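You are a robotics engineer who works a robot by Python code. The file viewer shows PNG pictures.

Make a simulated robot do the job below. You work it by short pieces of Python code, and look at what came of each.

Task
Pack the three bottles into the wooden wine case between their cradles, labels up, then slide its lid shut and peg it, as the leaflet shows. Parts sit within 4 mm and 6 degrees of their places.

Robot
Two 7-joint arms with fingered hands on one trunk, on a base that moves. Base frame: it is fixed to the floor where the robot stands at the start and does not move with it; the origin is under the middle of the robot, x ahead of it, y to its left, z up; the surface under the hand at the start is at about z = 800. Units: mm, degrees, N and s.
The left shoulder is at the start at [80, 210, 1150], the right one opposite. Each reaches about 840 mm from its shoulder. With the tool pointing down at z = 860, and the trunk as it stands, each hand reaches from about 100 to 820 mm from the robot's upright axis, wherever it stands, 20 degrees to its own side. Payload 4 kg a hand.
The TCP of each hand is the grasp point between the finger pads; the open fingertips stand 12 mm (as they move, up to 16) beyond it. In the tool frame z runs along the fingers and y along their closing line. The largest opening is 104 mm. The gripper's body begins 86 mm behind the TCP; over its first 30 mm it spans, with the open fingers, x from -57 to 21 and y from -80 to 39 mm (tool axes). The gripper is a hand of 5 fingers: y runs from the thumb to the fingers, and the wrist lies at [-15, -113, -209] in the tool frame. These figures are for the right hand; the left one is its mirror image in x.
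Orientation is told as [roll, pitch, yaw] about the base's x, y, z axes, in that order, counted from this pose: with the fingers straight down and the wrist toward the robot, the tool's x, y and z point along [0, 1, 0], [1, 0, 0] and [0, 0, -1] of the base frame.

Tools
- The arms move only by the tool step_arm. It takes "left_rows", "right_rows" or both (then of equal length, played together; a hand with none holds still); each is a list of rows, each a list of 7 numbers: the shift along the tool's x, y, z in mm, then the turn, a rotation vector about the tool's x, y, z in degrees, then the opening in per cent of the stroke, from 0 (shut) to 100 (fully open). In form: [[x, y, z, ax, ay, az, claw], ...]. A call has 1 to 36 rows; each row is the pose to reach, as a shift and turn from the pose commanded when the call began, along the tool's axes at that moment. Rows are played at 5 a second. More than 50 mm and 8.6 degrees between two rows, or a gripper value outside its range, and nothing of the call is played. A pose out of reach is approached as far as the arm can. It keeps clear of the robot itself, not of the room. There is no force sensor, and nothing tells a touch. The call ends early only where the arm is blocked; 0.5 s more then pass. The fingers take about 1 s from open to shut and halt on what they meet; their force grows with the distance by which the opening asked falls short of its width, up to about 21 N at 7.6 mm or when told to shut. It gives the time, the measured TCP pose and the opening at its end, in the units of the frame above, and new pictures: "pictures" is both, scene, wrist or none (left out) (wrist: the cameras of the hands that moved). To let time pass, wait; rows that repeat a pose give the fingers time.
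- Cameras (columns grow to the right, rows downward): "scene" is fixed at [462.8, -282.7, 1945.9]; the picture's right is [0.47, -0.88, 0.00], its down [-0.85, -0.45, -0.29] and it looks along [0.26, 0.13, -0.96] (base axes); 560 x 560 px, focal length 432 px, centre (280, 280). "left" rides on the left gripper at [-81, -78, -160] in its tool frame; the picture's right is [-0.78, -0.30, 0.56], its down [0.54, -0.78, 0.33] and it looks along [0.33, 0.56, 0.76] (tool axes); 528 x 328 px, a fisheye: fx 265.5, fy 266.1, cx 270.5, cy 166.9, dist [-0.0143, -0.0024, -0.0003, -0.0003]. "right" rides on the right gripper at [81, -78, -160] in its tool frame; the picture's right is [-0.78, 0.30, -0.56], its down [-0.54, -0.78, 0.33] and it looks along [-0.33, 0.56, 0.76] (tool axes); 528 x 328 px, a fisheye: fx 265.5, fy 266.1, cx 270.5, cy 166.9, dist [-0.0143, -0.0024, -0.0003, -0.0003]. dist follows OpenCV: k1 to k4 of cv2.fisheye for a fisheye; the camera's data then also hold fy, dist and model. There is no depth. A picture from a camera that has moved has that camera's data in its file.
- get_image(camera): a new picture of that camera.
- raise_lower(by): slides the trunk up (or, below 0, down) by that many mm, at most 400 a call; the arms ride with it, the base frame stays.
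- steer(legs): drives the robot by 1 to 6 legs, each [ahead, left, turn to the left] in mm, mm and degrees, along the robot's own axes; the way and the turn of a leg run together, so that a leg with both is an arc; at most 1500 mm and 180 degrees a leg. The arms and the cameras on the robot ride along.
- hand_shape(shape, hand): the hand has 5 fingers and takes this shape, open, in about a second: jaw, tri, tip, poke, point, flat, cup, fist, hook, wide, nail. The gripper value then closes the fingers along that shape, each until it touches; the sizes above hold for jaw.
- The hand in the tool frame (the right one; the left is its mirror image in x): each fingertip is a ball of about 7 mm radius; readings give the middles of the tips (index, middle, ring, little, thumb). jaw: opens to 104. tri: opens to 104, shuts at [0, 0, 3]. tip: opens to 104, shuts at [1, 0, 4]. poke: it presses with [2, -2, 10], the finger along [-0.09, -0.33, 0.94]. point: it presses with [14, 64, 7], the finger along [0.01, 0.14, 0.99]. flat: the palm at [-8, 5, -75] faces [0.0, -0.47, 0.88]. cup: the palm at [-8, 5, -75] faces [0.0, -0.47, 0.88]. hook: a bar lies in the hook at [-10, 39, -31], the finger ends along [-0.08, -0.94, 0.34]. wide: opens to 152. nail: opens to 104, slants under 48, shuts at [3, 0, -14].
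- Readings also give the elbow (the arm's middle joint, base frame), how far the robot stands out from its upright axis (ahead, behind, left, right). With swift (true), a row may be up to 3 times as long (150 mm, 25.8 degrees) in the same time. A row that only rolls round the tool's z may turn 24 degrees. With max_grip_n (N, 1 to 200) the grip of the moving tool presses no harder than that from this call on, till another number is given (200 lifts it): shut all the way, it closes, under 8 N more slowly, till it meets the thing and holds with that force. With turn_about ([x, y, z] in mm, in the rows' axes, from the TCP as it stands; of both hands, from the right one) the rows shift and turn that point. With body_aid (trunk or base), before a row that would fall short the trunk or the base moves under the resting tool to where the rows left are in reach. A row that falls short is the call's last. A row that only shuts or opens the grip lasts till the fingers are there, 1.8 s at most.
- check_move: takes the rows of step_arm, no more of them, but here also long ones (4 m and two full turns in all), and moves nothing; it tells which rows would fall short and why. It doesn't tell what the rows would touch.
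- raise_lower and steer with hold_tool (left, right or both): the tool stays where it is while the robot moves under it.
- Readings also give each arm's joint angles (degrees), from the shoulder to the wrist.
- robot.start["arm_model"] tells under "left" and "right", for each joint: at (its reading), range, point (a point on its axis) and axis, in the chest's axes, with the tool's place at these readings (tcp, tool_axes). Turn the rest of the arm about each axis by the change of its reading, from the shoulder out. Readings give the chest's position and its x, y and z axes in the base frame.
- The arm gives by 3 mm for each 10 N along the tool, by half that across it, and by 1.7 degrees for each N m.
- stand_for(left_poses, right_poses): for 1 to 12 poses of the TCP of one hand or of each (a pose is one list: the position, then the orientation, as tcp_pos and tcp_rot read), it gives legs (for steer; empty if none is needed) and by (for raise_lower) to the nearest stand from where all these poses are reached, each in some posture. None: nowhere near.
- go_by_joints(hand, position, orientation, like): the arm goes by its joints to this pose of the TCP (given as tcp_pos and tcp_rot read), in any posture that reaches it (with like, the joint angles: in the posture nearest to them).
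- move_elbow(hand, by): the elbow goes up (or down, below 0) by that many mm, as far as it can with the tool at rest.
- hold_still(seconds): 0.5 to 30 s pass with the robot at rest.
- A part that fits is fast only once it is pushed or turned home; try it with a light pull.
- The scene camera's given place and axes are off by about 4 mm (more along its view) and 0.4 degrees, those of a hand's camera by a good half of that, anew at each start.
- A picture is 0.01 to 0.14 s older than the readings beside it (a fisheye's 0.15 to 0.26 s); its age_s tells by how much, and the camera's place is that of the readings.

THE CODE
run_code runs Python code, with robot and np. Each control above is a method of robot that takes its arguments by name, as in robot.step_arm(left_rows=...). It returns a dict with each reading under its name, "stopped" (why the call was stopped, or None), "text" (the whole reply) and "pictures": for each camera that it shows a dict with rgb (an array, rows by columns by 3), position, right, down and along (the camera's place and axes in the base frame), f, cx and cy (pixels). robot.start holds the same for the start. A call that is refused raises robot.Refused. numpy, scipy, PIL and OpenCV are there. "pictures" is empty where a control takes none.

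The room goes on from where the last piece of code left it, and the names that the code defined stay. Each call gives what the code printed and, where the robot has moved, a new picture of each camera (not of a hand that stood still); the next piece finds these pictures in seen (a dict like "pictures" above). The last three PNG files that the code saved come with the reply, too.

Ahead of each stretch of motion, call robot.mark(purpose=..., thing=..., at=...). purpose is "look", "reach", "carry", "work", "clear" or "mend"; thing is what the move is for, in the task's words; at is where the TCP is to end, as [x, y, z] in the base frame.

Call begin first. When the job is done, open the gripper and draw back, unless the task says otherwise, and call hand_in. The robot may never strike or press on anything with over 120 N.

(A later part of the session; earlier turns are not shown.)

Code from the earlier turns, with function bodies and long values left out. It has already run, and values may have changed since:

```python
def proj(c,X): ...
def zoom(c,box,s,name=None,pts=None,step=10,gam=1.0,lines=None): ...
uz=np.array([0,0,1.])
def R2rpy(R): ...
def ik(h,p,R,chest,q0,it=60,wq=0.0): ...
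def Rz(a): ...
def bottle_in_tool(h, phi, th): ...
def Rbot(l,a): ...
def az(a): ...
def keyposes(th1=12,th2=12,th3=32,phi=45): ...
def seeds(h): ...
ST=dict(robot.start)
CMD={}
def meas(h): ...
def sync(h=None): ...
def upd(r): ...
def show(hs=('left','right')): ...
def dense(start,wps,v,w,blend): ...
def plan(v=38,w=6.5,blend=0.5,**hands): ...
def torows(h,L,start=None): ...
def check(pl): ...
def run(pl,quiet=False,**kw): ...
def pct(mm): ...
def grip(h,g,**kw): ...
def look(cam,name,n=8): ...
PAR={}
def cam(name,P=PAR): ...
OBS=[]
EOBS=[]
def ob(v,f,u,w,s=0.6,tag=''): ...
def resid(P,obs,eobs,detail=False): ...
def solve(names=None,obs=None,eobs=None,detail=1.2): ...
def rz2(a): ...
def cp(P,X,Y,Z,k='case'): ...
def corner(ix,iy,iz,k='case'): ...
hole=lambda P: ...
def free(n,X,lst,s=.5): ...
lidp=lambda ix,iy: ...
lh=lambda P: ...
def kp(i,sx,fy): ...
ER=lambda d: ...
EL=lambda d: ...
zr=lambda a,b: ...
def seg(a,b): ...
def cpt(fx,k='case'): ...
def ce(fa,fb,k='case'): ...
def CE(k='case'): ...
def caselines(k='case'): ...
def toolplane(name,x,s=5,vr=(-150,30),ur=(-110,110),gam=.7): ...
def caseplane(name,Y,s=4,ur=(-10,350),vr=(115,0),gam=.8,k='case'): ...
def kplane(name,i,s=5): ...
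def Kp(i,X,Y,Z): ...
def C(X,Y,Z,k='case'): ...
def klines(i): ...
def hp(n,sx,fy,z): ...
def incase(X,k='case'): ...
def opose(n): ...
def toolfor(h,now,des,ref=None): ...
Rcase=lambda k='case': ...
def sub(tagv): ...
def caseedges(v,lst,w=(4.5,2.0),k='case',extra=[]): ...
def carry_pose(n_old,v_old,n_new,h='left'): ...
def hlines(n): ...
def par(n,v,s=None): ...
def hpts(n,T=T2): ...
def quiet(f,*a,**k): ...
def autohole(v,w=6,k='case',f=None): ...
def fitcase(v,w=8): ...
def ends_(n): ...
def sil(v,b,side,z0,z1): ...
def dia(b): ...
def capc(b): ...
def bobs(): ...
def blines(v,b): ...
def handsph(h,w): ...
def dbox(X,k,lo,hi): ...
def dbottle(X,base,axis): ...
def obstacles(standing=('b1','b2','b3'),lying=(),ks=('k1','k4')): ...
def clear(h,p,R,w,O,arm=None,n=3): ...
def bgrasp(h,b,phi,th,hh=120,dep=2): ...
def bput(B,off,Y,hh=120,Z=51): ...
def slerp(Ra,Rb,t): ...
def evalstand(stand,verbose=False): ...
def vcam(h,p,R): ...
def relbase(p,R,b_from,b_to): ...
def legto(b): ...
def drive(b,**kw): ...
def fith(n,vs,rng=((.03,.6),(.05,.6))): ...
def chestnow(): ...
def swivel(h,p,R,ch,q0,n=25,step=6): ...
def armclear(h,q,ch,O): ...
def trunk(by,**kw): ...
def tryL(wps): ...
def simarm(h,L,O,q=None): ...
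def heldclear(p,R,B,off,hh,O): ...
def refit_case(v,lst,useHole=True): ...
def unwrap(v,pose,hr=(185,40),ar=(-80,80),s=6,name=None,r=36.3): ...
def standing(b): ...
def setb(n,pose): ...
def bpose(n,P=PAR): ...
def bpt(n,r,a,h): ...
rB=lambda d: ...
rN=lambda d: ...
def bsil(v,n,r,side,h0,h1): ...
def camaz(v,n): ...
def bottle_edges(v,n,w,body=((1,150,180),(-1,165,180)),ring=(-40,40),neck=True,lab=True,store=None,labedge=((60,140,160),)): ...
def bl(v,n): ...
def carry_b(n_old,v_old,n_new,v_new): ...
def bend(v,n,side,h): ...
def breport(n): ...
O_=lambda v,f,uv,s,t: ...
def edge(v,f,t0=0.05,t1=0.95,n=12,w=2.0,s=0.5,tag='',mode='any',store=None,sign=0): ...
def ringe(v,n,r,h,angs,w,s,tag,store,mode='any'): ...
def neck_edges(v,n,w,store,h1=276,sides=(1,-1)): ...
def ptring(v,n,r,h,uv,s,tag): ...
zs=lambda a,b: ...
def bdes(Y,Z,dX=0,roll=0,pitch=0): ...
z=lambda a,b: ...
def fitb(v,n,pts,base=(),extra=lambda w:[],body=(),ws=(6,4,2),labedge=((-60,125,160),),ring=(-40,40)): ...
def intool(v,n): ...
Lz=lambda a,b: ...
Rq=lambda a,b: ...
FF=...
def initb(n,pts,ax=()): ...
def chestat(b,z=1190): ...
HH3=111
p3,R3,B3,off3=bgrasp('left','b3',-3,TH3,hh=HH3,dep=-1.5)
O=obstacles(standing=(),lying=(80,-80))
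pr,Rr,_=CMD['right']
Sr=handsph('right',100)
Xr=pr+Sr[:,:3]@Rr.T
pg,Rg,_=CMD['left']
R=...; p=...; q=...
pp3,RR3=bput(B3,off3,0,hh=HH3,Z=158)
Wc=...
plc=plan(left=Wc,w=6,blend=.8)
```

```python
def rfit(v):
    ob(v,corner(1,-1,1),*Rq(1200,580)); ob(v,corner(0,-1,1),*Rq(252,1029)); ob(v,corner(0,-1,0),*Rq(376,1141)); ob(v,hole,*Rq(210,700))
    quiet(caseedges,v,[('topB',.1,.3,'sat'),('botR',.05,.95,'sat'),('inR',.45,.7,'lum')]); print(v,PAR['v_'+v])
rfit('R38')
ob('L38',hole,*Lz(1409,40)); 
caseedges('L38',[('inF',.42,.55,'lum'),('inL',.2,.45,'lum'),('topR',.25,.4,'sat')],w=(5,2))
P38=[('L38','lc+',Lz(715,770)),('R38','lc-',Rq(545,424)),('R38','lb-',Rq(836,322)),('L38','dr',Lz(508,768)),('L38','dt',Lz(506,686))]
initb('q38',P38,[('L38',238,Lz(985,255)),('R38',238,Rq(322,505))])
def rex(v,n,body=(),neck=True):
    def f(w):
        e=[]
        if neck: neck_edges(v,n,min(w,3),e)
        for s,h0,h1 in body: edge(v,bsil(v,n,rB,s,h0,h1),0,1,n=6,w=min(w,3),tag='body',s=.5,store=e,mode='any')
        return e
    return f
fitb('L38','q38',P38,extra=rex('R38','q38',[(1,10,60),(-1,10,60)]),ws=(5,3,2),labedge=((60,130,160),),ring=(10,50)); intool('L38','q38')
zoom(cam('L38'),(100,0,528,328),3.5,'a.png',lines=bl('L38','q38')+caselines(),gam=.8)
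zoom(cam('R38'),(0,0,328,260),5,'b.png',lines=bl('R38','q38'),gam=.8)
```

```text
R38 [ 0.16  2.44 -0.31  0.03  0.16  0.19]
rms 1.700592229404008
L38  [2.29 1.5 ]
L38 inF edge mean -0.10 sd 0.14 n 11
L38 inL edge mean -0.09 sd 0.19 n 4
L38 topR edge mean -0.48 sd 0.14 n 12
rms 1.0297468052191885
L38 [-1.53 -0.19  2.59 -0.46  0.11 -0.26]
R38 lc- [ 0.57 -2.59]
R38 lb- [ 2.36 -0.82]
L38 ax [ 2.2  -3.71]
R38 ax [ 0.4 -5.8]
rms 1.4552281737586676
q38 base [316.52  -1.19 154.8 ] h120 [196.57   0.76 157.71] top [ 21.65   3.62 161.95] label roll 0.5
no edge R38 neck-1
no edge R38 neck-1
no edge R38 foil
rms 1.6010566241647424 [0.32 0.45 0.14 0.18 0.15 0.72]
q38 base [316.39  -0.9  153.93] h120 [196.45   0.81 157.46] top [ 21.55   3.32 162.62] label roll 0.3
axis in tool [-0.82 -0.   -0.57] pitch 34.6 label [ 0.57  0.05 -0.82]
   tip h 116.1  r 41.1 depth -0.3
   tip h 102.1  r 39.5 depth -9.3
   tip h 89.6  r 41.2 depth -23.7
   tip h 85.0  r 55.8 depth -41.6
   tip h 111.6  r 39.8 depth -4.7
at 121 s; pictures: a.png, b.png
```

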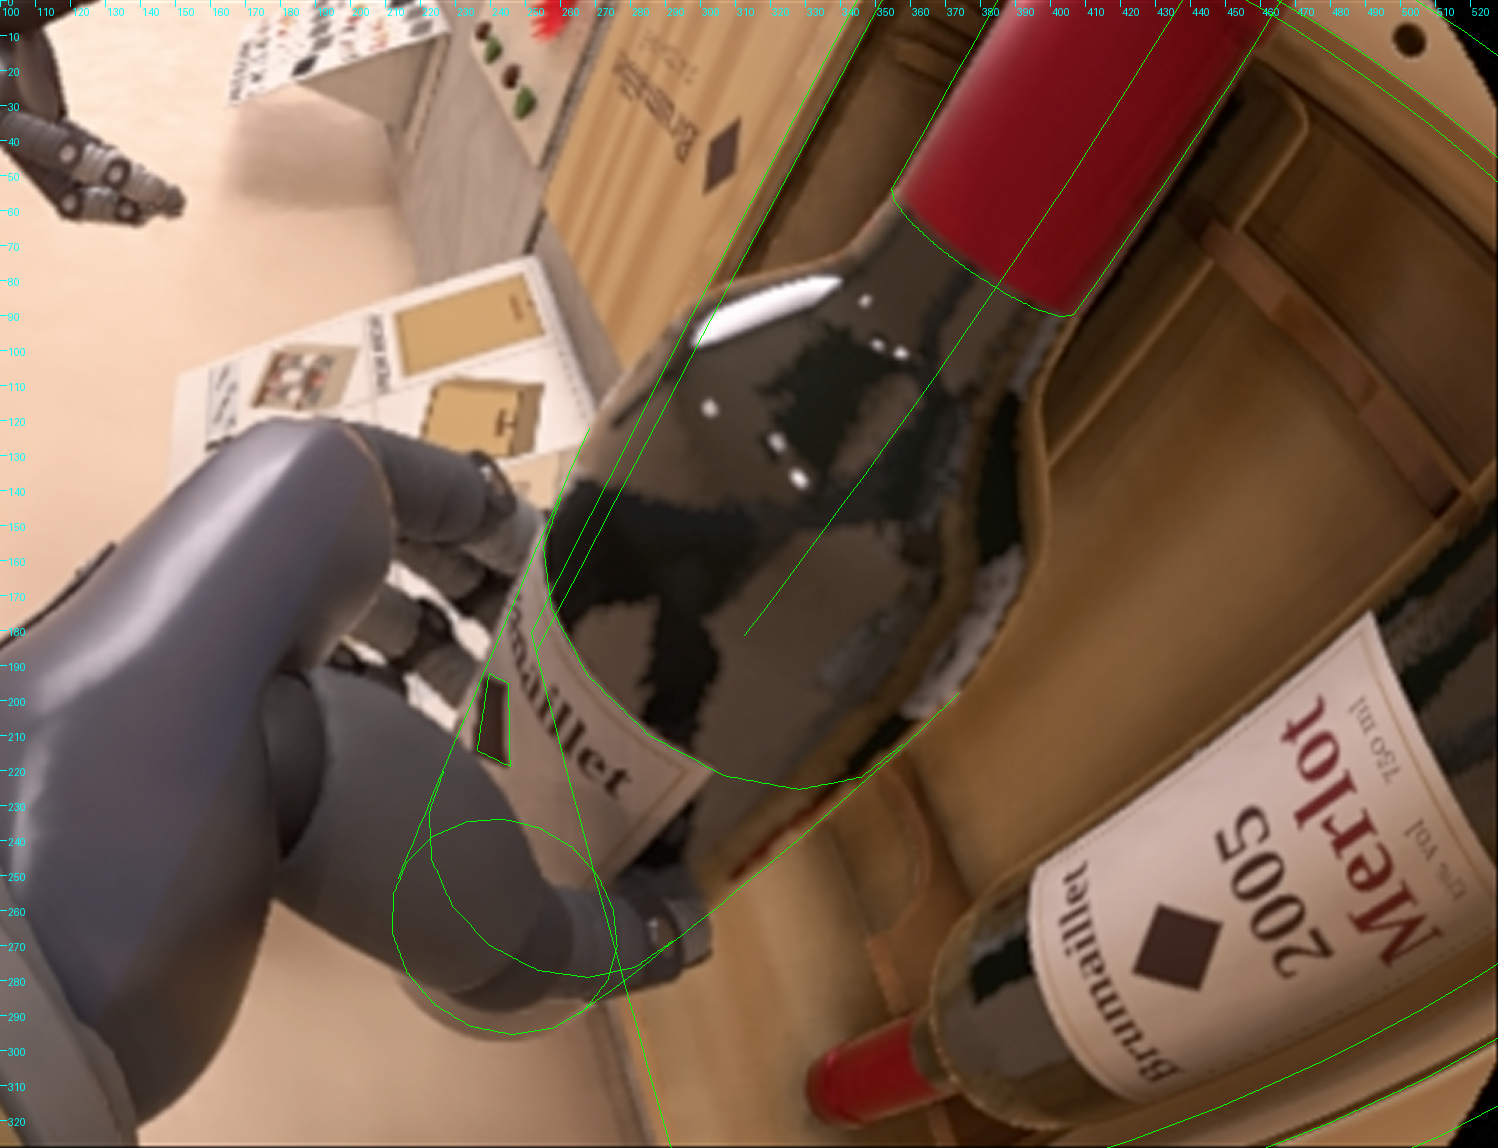

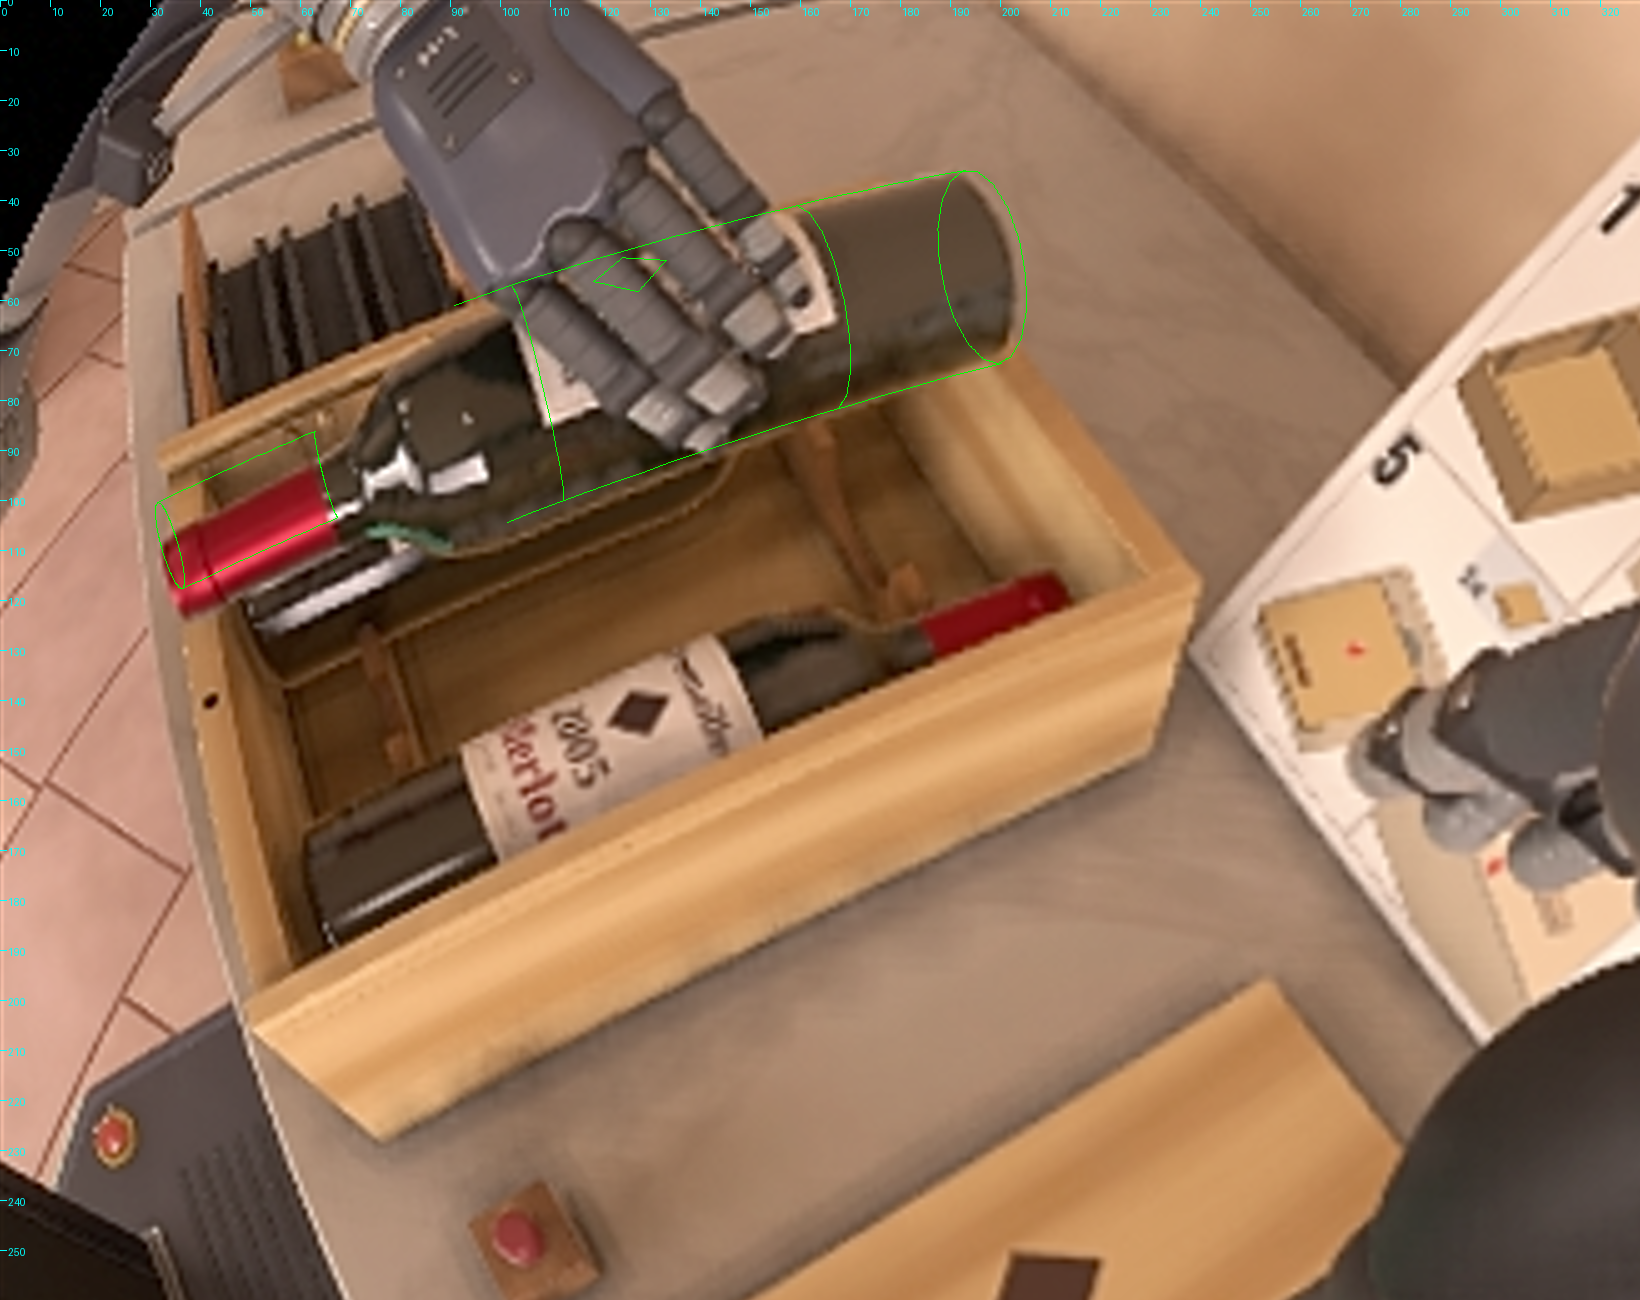

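```python
EOBS[:]=[o for o in EOBS if o[0]!='L38']; OBS[:]=[o for o in OBS if o[0]!='L38']
par('v_L38',np.zeros(6),[1.2,1.2,1.2,.25,.25,.25])
def jointfit(n,vl,pts,exs,ws=(6,4,2),ax=(),labedge=((60,130,160),),ring=(10,50),eo=[],oo=[]):
    o=[O_(vv,bpt(n,rB,*FF[k]),uv,.6,k) for vv,k,uv in pts]+list(oo)
    quiet(solve,[n,'v_'+vl],o+[O_(vv,bpt(n,0,0,h),uv,1.5,'ax') for vv,h,uv in ax],list(eo),detail=False)
    for w in ws:
        e=list(eo); neck_edges(vl,n,w,e); bottle_edges(vl,n,w,store=e,body=(),neck=False,labedge=labedge,ring=ring)
        for f in exs: e+=f(w)
        SD=quiet(solve,[n,'v_'+vl],o,e,detail=False)
    r=resid(PAR,o,e,1.0); print('rms',np.sqrt(np.mean(r**2)),SD[n],PAR['v_'+vl]); breport(n); intool(vl,n)
jointfit('q38','L38',P38,[rex('R38','q38',[(1,10,55),(-1,10,55)]),rex('S38','q38')],ax=[('L38',238,Lz(985,255)),('R38',238,Rq(322,505))])
zoom(cam('L38'),(100,0,528,328),3.5,'a.png',lines=bl('L38','q38')+caselines(),gam=.8)
zoom(cam('R38'),(0,0,328,260),5,'b.png',lines=bl('R38','q38'),gam=.8)
zoom(cam('S38'),(190,190,380,380),7,'c.png',lines=bl('S38','q38'),gam=.8)
```

```text
no edge R38 neck1
L38 lc+ [ 0.62 -1.03]
R38 lc- [1.25 0.87]
R38 lb- [1.67 0.27]
L38 neck1 edge mean -0.40 sd 0.06 n 8
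L38 neck-1 edge mean 0.60 sd 0.82 n 5
L38 foil edge mean -0.26 sd 0.05 n 2
L38 foil edge mean -0.11 sd 0.00 n 2
L38 foil edge mean 0.14 sd 0.05 n 2
L38 foil edge mean 0.14 sd 0.15 n 2
L38 foil edge mean -0.16 sd 0.05 n 2
L38 labedge edge mean -0.11 sd 0.11 n 4
R38 neck1 edge mean -0.81 sd 0.11 n 8
R38 neck-1 edge mean 0.57 sd 0.15 n 8
R38 foil edge mean 0.06 sd 0.00 n 2
R38 foil edge mean -0.28 sd 0.05 n 2
R38 foil edge mean -0.58 sd 0.05 n 2
R38 foil edge mean -0.38 sd 0.05 n 2
R38 foil edge mean -0.23 sd 0.00 n 2
R38 body edge mean -0.96 sd 0.10 n 6
R38 body edge mean 0.39 sd 0.68 n 6
S38 neck1 edge mean -0.31 sd 0.08 n 8
S38 neck-1 edge mean 0.51 sd 0.08 n 8
S38 foil edge mean 0.32 sd 0.05 n 2
S38 foil edge mean 0.37 sd 0.00 n 2
S38 foil edge mean 0.32 sd 0.05 n 2
S38 foil edge mean 0.17 sd 0.00 n 2
S38 foil edge mean 0.07 sd 0.00 n 2
rms 1.070109699266213 [0.53 0.59 0.29 0.21 0.19 0.71] [-3.44  1.08 -3.03 -0.04  0.07 -0.18]
q38 base [316.17   3.36 152.66] h120 [196.18   1.98 152.21] top [ 21.19  -0.04 151.56] label roll 0.0
axis in tool [-0.84  0.02 -0.54] pitch 32.6 label [ 0.54  0.05 -0.84]
   tip h 118.9  r 41.3 depth 0.2
   tip h 104.5  r 39.8 depth -8.4
   tip h 91.4  r 41.0 depth -22.2
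   tip h 86.2  r 55.3 depth -39.9
   tip h 112.4  r 39.4 depth -4.0
at 121 s; pictures: a.png, b.png, c.png
```

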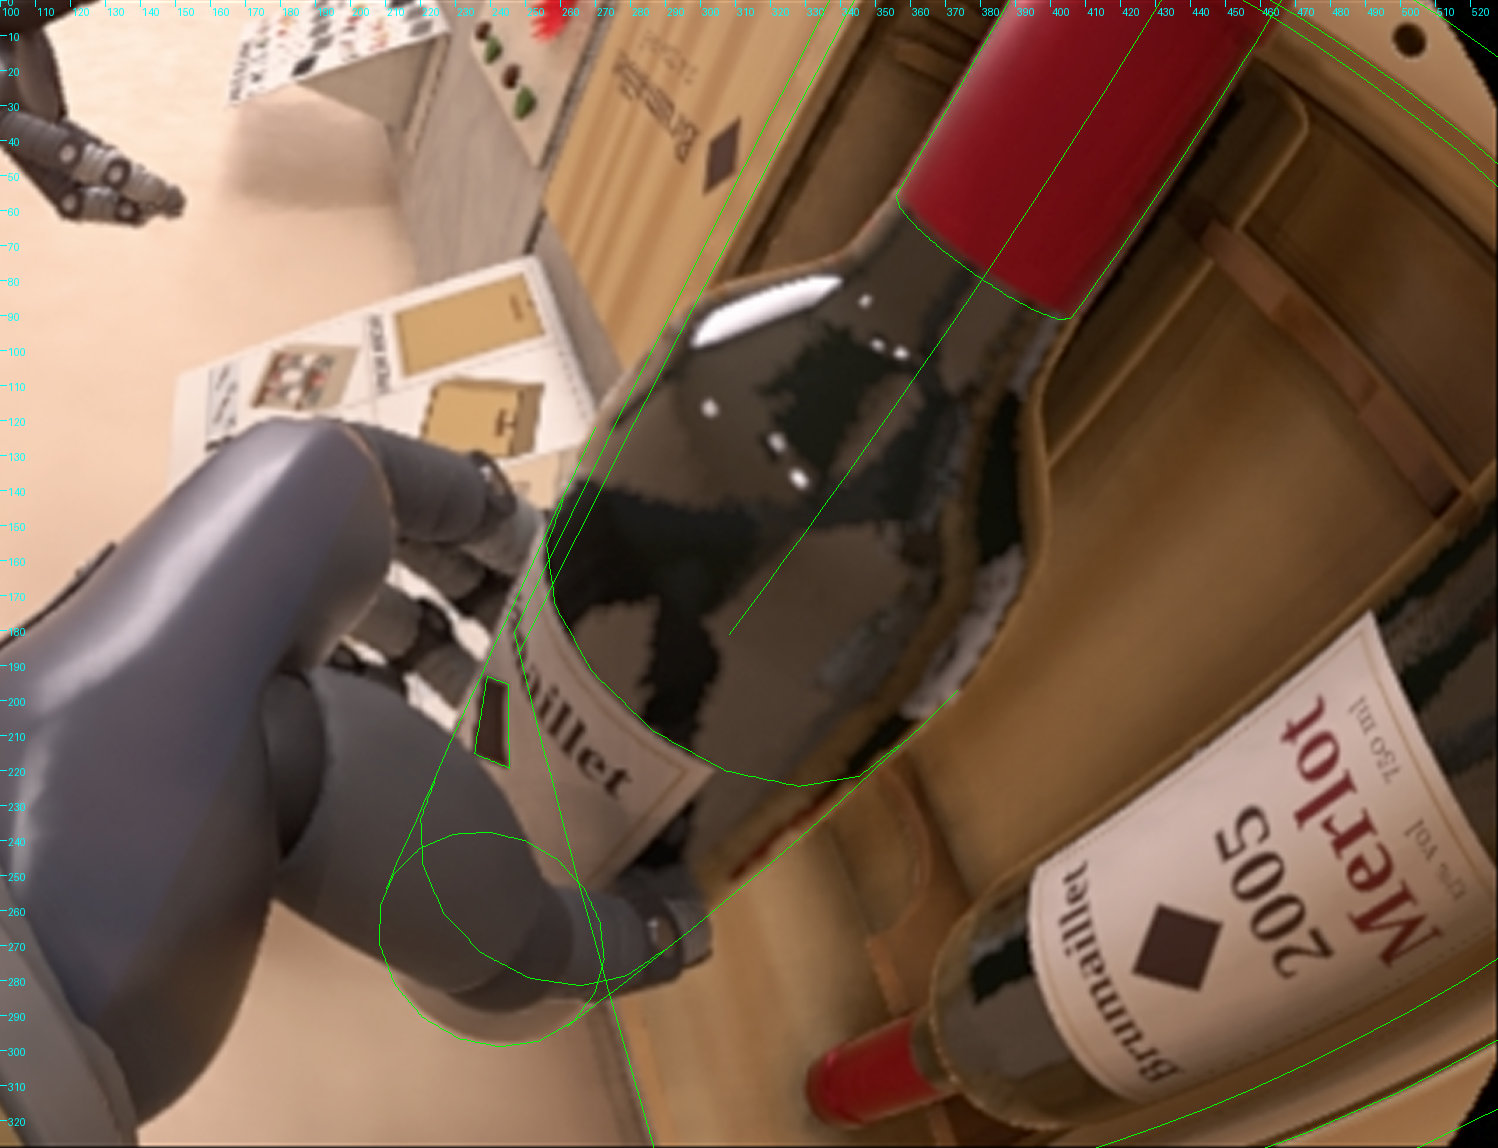

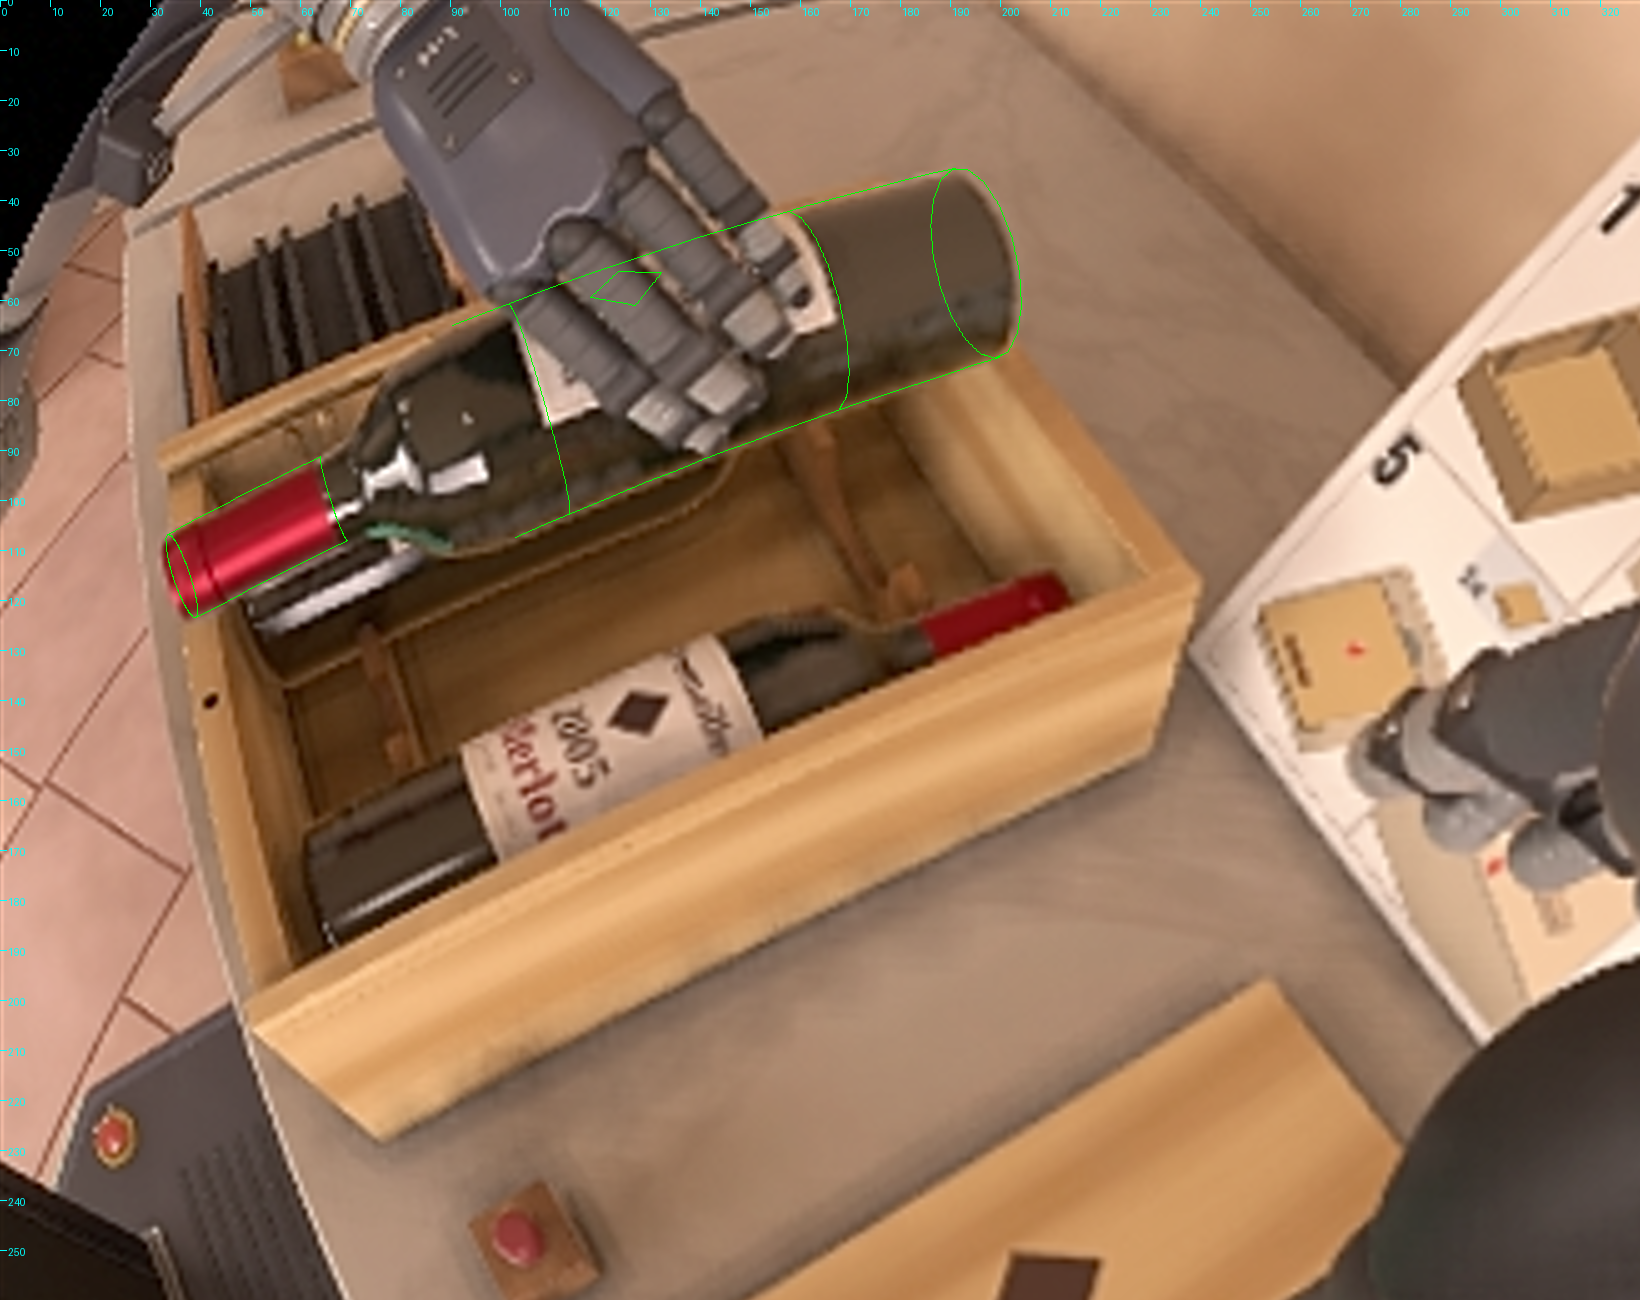

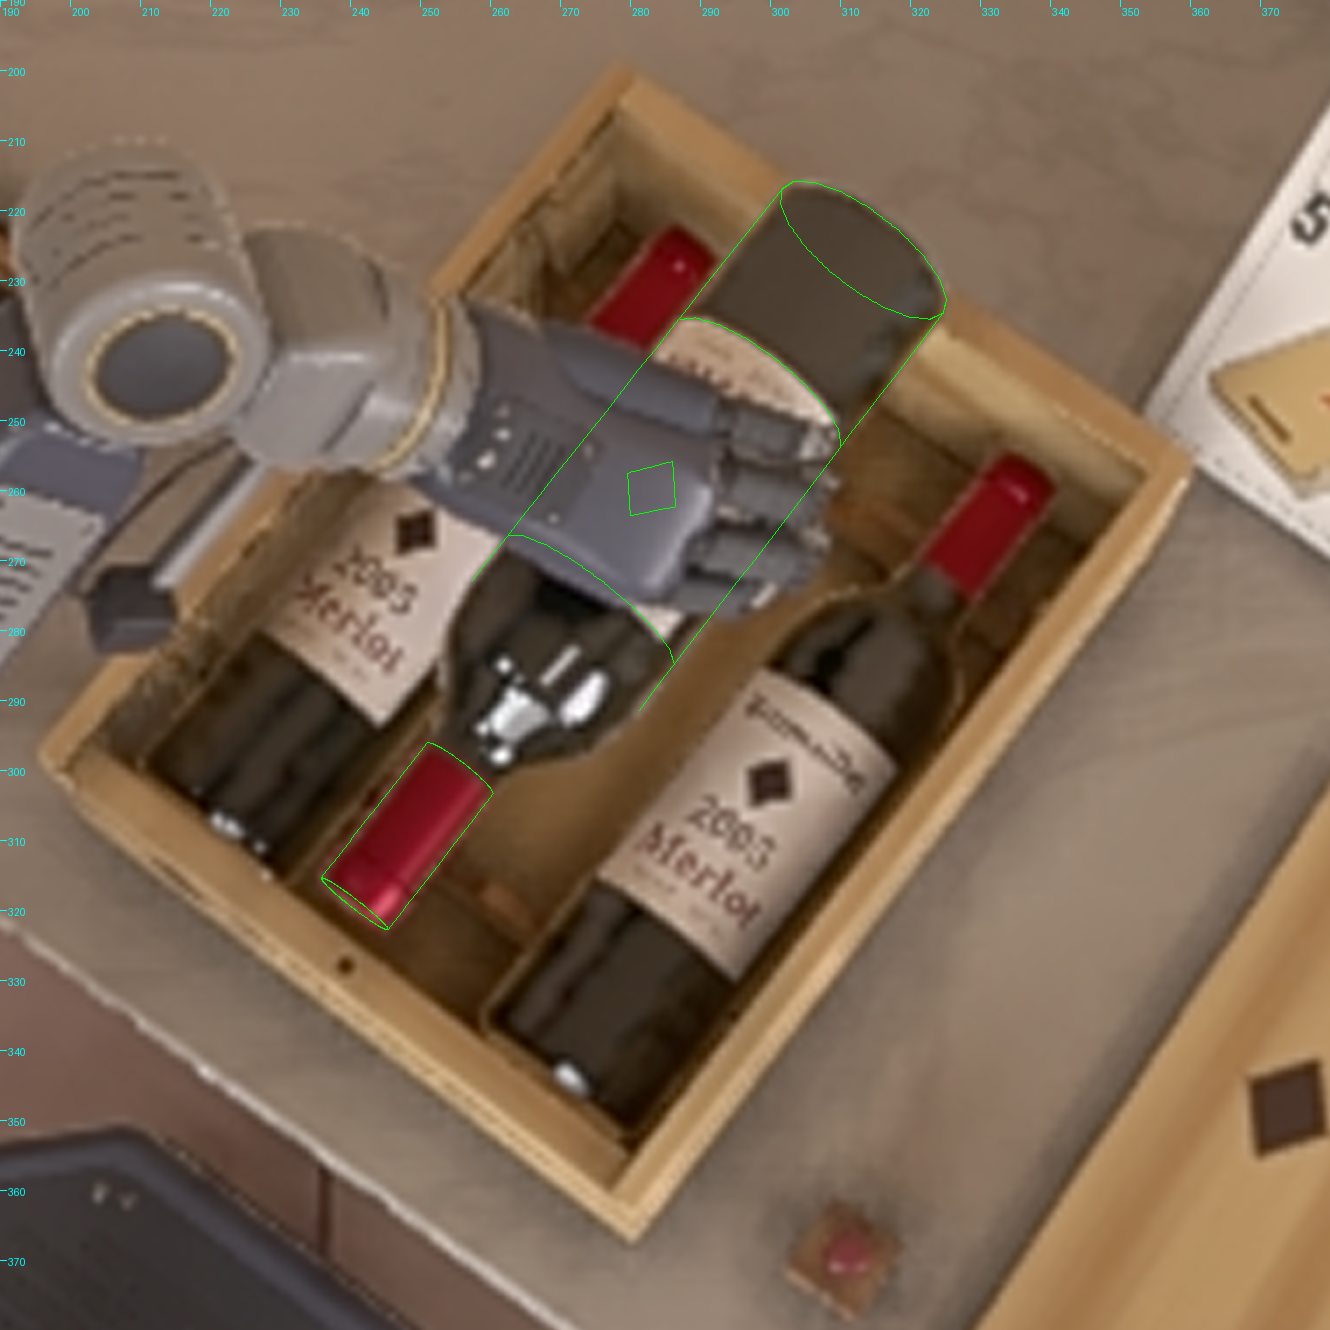

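```python
now=bpose('q38'); W=[]
for Z,s in((135,16),(88,17),(75,6)):
    p,R=toolfor('left',now,bdes(0,Z,roll=1.5)); W.append((p,R,0,s))
O=obstacles(standing=(),lying=(80,-80)); print(W[-1][0],R2rpy(R),clear('left',W[-1][0]-uz*3,R,67,O,n=4))
pl=plan(left=W,w=3); check(pl); simarm('left',[(p,R,64) for p,R,g in pl['left']],O)
robot.mark(purpose='carry',thing='third bottle',at=[float(x) for x in W[-1][0]])
run(pl); print(ST['left_fingertips'])
look('left','L39'); look('right','R39'); look('scene','S39'); carry_b('q38','L38','q39','L39'); par('v_L39',PAR['v_L38'].copy(),[1.2,1.2,1.2,.25,.25,.25]); rfit('R39')
zoom(cam('L39'),(100,0,528,328),3.5,'a.png',lines=bl('L39','q39'),gam=.8)
zoom(cam('R39'),(20,40,250,200),7,'b.png',lines=bl('R39','q39'),gam=.8)
zoom(cam('S39'),(190,190,380,380),7,'c.png',lines=bl('S39','q39'),gam=.8)
```

```text
[ 782.51 -139.7   887.09] [ 32.8   -4.47 -99.93] [(2.6, 'lying-80', 0), (5.4, 'lying80', 20), (43.1, 'wallL', 45), (53.4, 'wallF', 45)]
9 rows: every row is in reach
left fingertips at the last pose, as now bent (base frame): [[772.0, -179.0, 883.0], [787.0, -179.0, 892.0], [800.0, -176.0, 905.0], [805.0, -178.0, 923.0], [791.0, -101.0, 881.0]]
0 [-36.  36.  17.  94.  19. -87. -77.] e0 elb [493.  80. 937.] (50, 'wallL') (68.3, 'lying-80', 0)
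3 [-35.  31.  17.  92.  22. -81. -80.] e0 elb [478.  98. 924.] (43, 'wallL') (31.9, 'lying-80', 0)
6 [-35.  28.  17.  90.  24. -76. -82.] e0 elb [467. 109. 916.] (35, 'wallL') (7.5, 'lying-80', 0)
8 [-35.  27.  16.  89.  24. -75. -82.] e0 elb [466. 112. 915.] (34, 'wallL') (4.6, 'lying-80', 0)
t 122.6 stopped None base [272.7, 7.0, -8.7] chest [275.4, 0.8, 1190.2]
left [ 784.3 -139.8  886.8] [32.8, -4.5, -100.2] w 61.6 | meas-cmd [ 1.79 -0.1  -0.29] [-0.03  0.01 -0.27] 
   q [-36.6, 27.4, 19.0, 90.0, 23.7, -75.5, -82.8] elbow [463.3, 108.7, 914.6]
[[-6.9, 40.5, 4.0], [10.6, 37.9, 4.0], [26.4, 33.4, 0.6], [42.2, 36.8, -12.3], [1.1, -40.1, 3.5]]
R39 [ 0.03  0.82  0.85  0.17 -0.02  0.02]
at 123 s; pictures: scene, left, a.png, b.png, c.png
```

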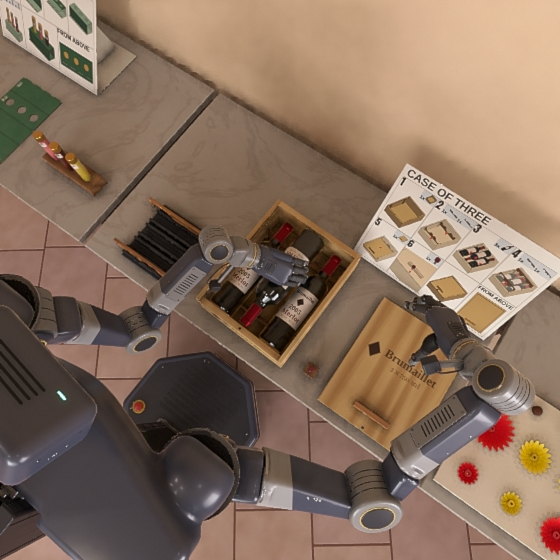

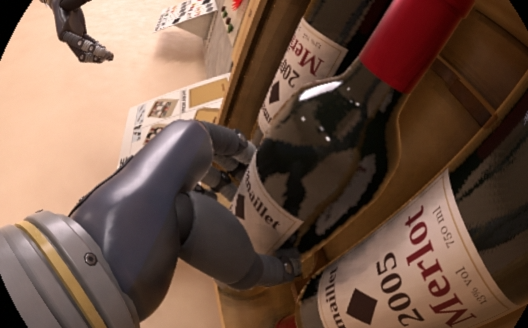

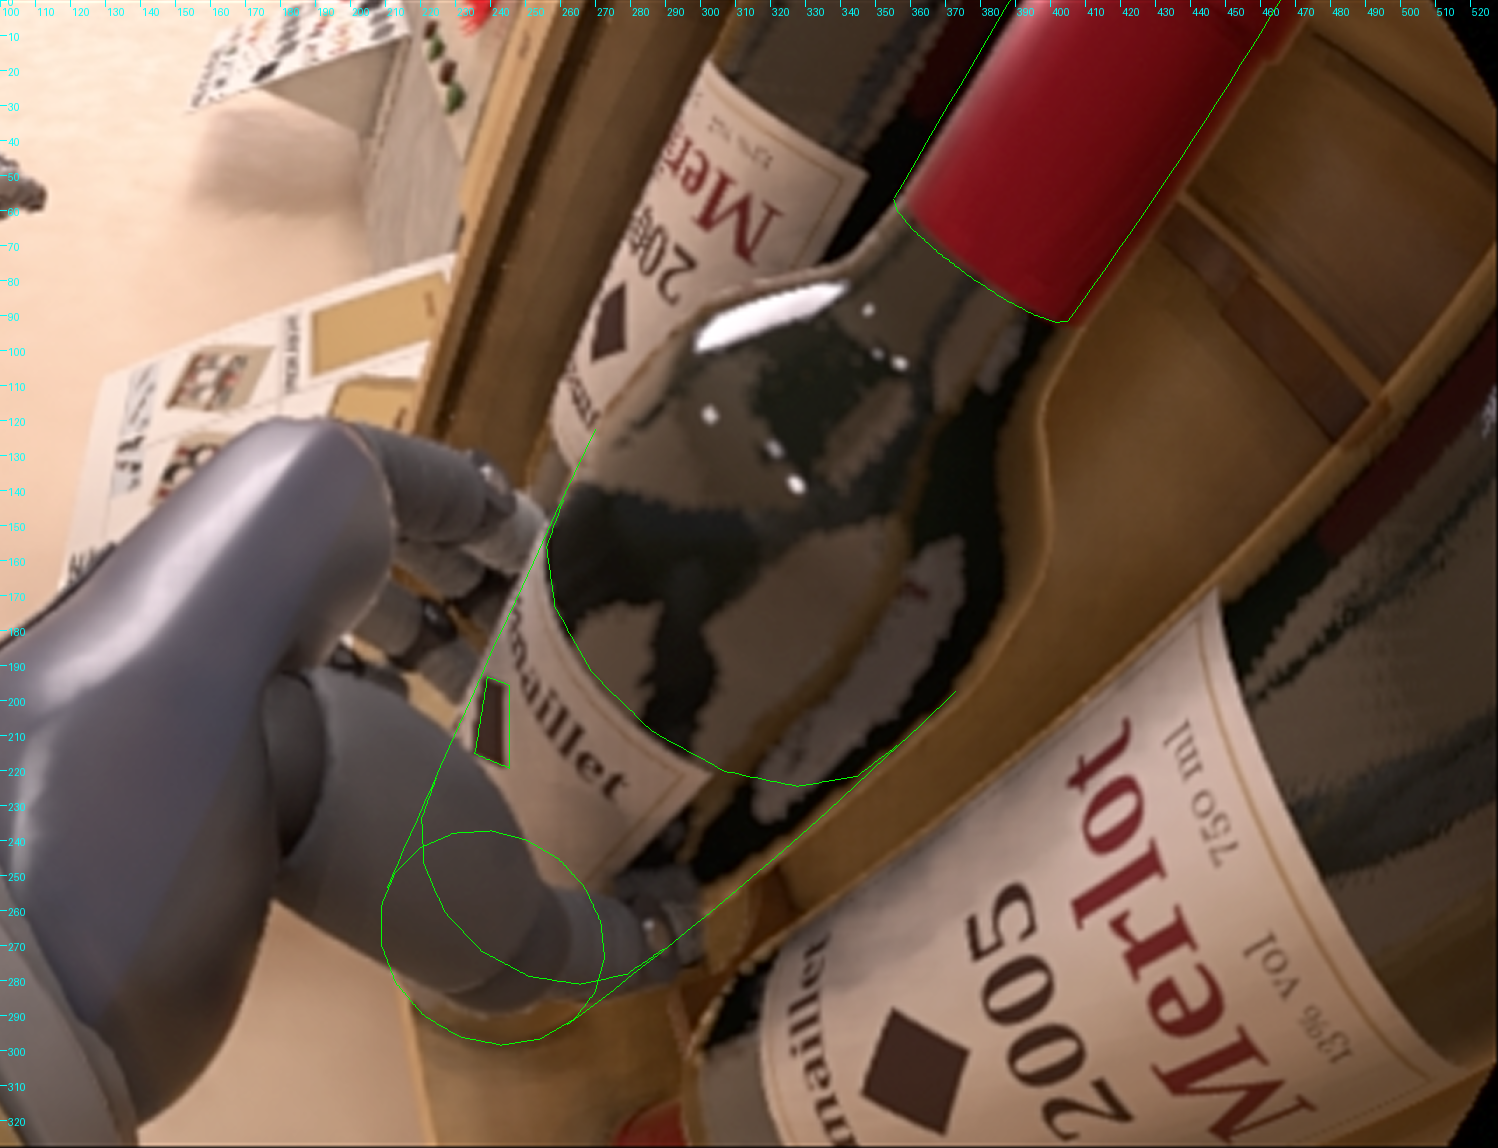

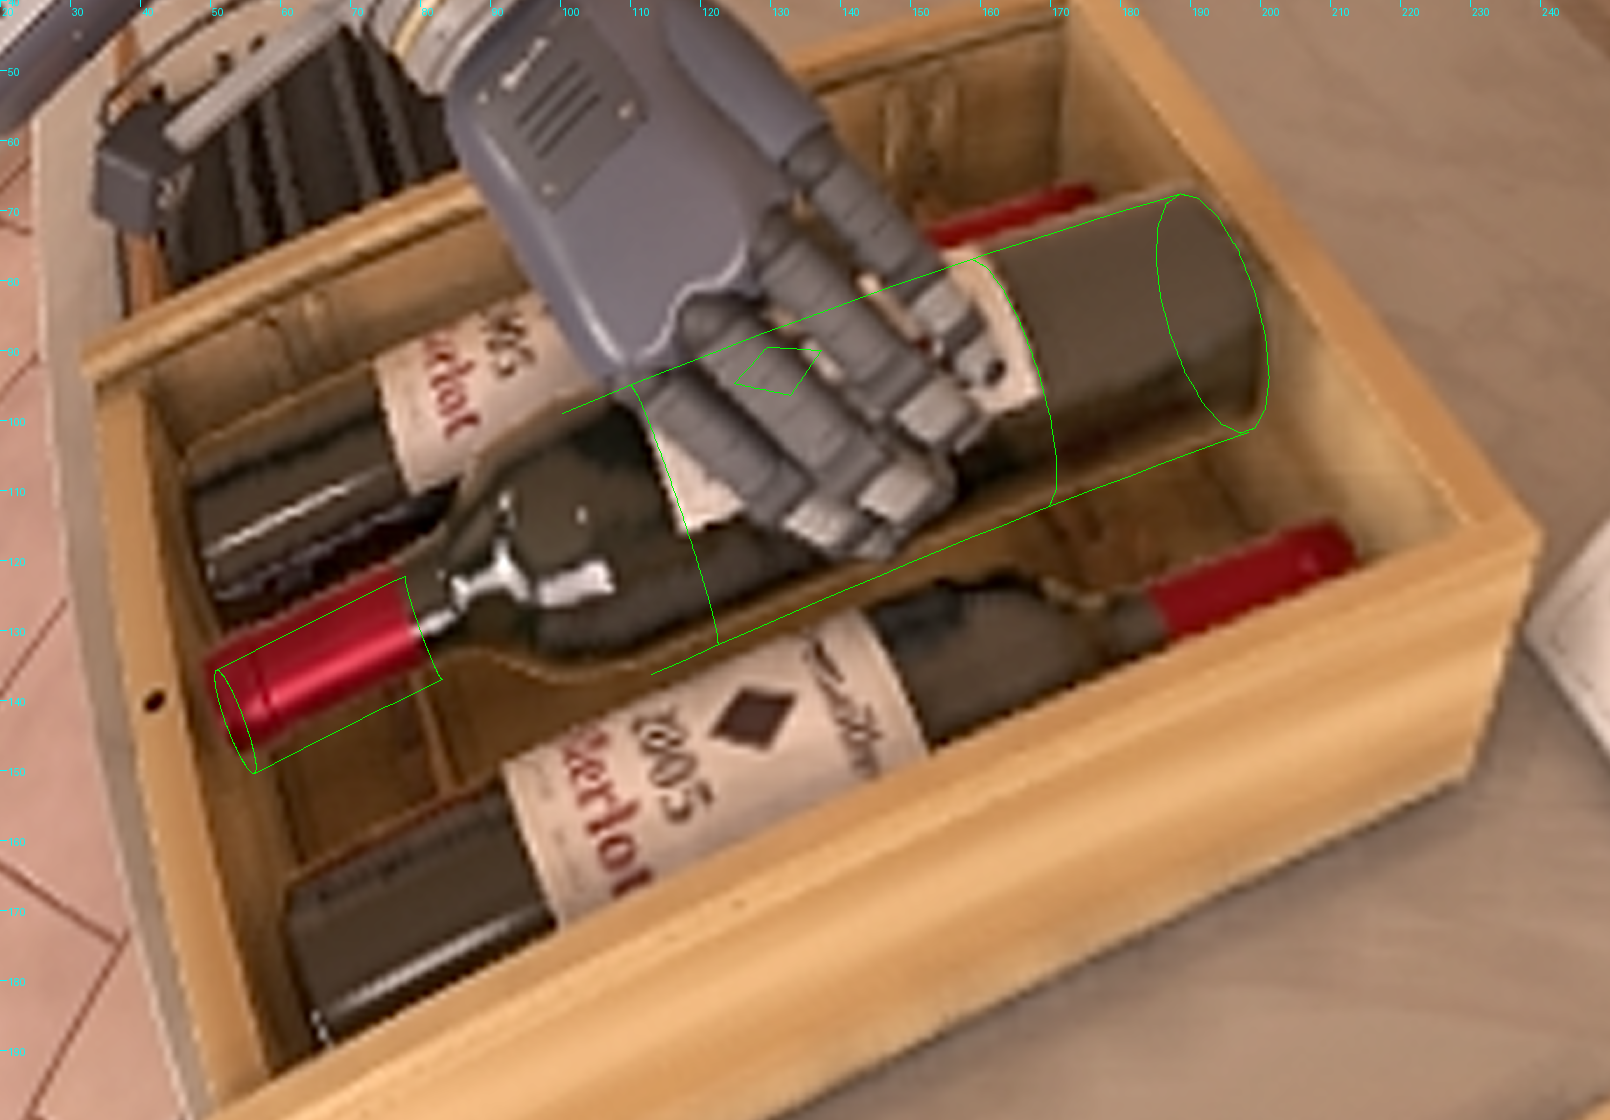

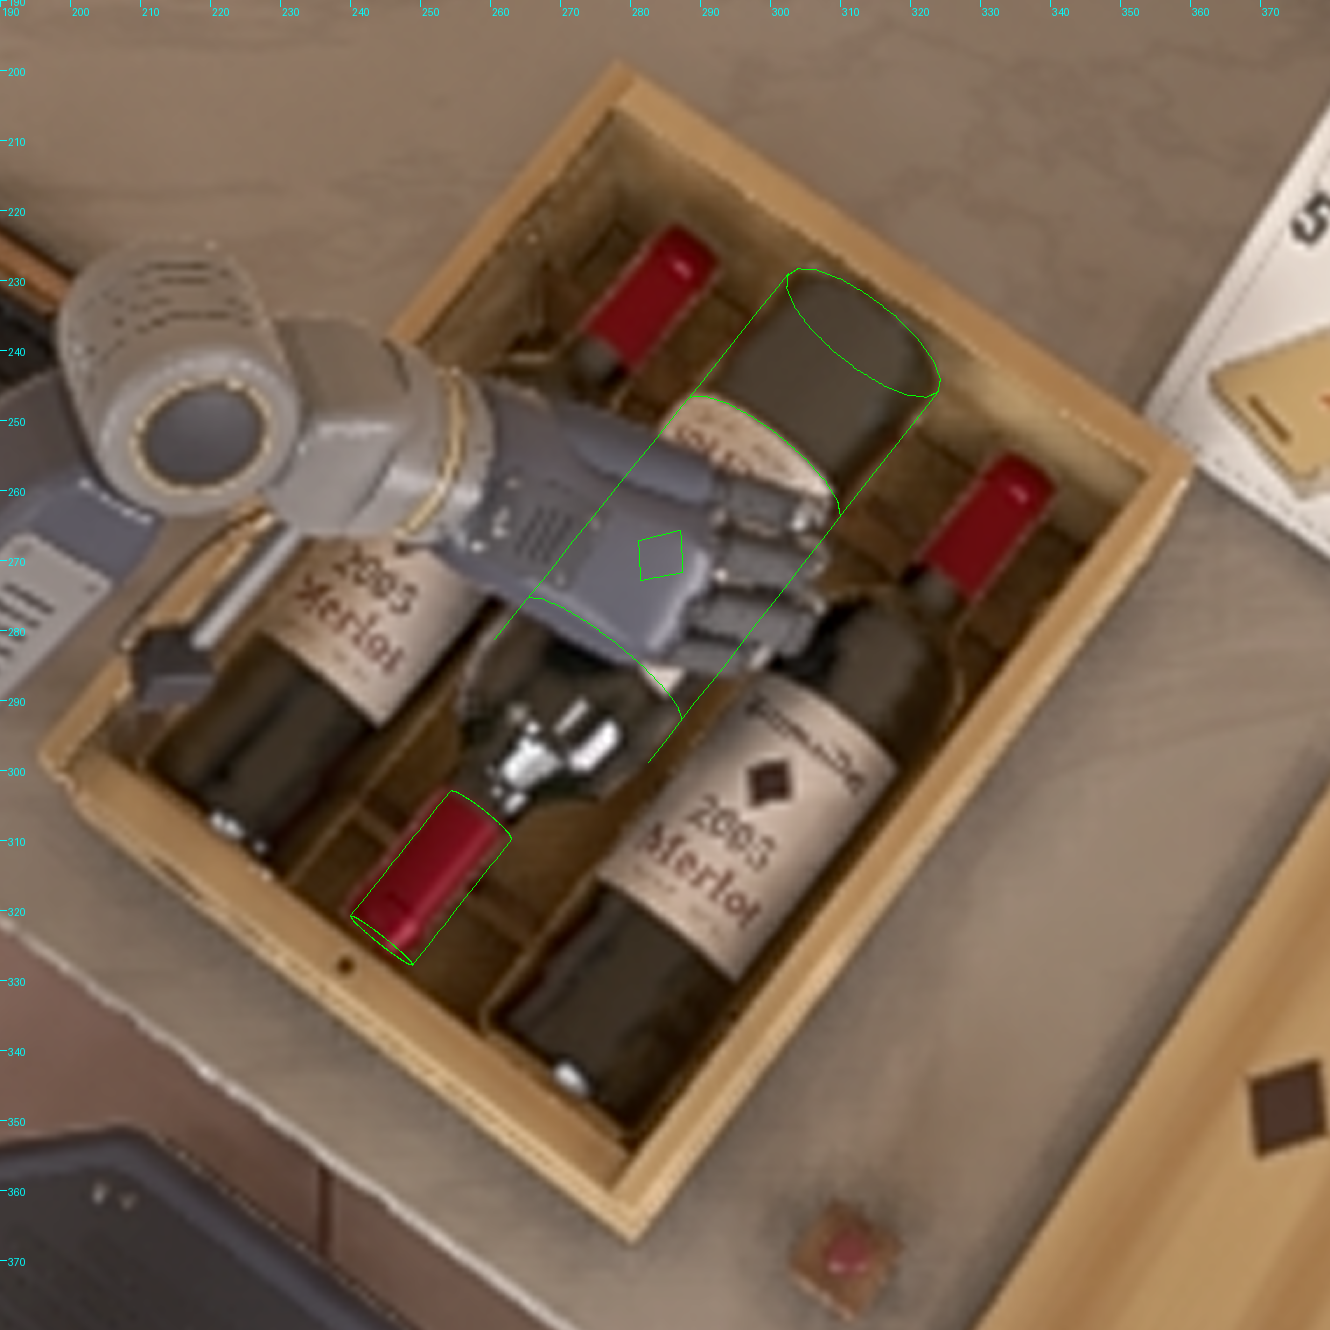

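```python
R7=lambda a,b:(20+a/7,40+b/7); S7=lambda a,b:(190+a/7,190+b/7)
setb('qb1',bdes(80,50.5)); par('qb1',np.zeros(6),[.7,.5,4,.2,.2,8]); setb('qb2',bdes(-80,50.5)); par('qb2',np.zeros(6),[.7,.5,4,.2,.2,8])
mk=lambda n,pts:[O_(vv,bpt(n,rB,*FF[k]),uv,.6,n+k) for vv,k,uv in pts]
o1=mk('qb1',[('L39','lb+',Lz(1218,588)),('L39','dr',Lz(969,1049)),('L39','db',Lz(895,1009)),('L39','dl',Lz(861,1094)),('L39','dt',Lz(945,1134)),
   ('L38','lb+',Lz(1368,612)),('L38','lc+',Lz(1039,866)),('L38','dr',Lz(1163,904)),('L38','db',Lz(1223,921)),('L38','dl',Lz(1203,991)),('L38','dt',Lz(1132,974)),('S39','lb+',S7(381,724)),('R39','lb+',R7(415,497))])
for o in o1: print(o[0],o[4],(proj(cam(o[0]),o[1](PAR))-o[2]).round(1))
o2=mk('qb2',[('L39','lb-',Lz(868,177)),('S39','lb+',S7(738,980)),('S39','lc+',S7(900,770)),('S39','lb-',S7(598,878)),('S39','lc-',S7(768,671)),('R39','d',R7(752,719))])
for o in o2: print(o[0],o[4],(proj(cam(o[0]),o[1](PAR))-o[2]).round(1))
```

```text
L39 qb1lb+ [-4.9 -6.8]
L39 qb1dr [-31.5 -15.3]
L39 qb1db [10.6  8.9]
L39 qb1dl [12.7 11.1]
L39 qb1dt [-34.6 -13.1]
L38 qb1lb+ [-2.3 -5.8]
L38 qb1lc+ [-2.4 -1.5]
L38 qb1dr [-5.7 -5. ]
L38 qb1db [-4.6 -4.5]
L38 qb1dl [-5.7 -3.9]
L38 qb1dt [-4.7 -4.4]
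S39 qb1lb+ [0.5 0.7]
R39 qb1lb+ [-0.8  1.1]
L39 qb2lb- [-5.4 -9.3]
S39 qb2lb+ [-0.9  1.3]
S39 qb2lc+ [-1.   0.8]
S39 qb2lb- [-0.7  1. ]
S39 qb2lc- [-1.8  0.7]
R39 qb2d [-1.5  0.2]
at 123 s; pictures: none, as the robot has not moved
```

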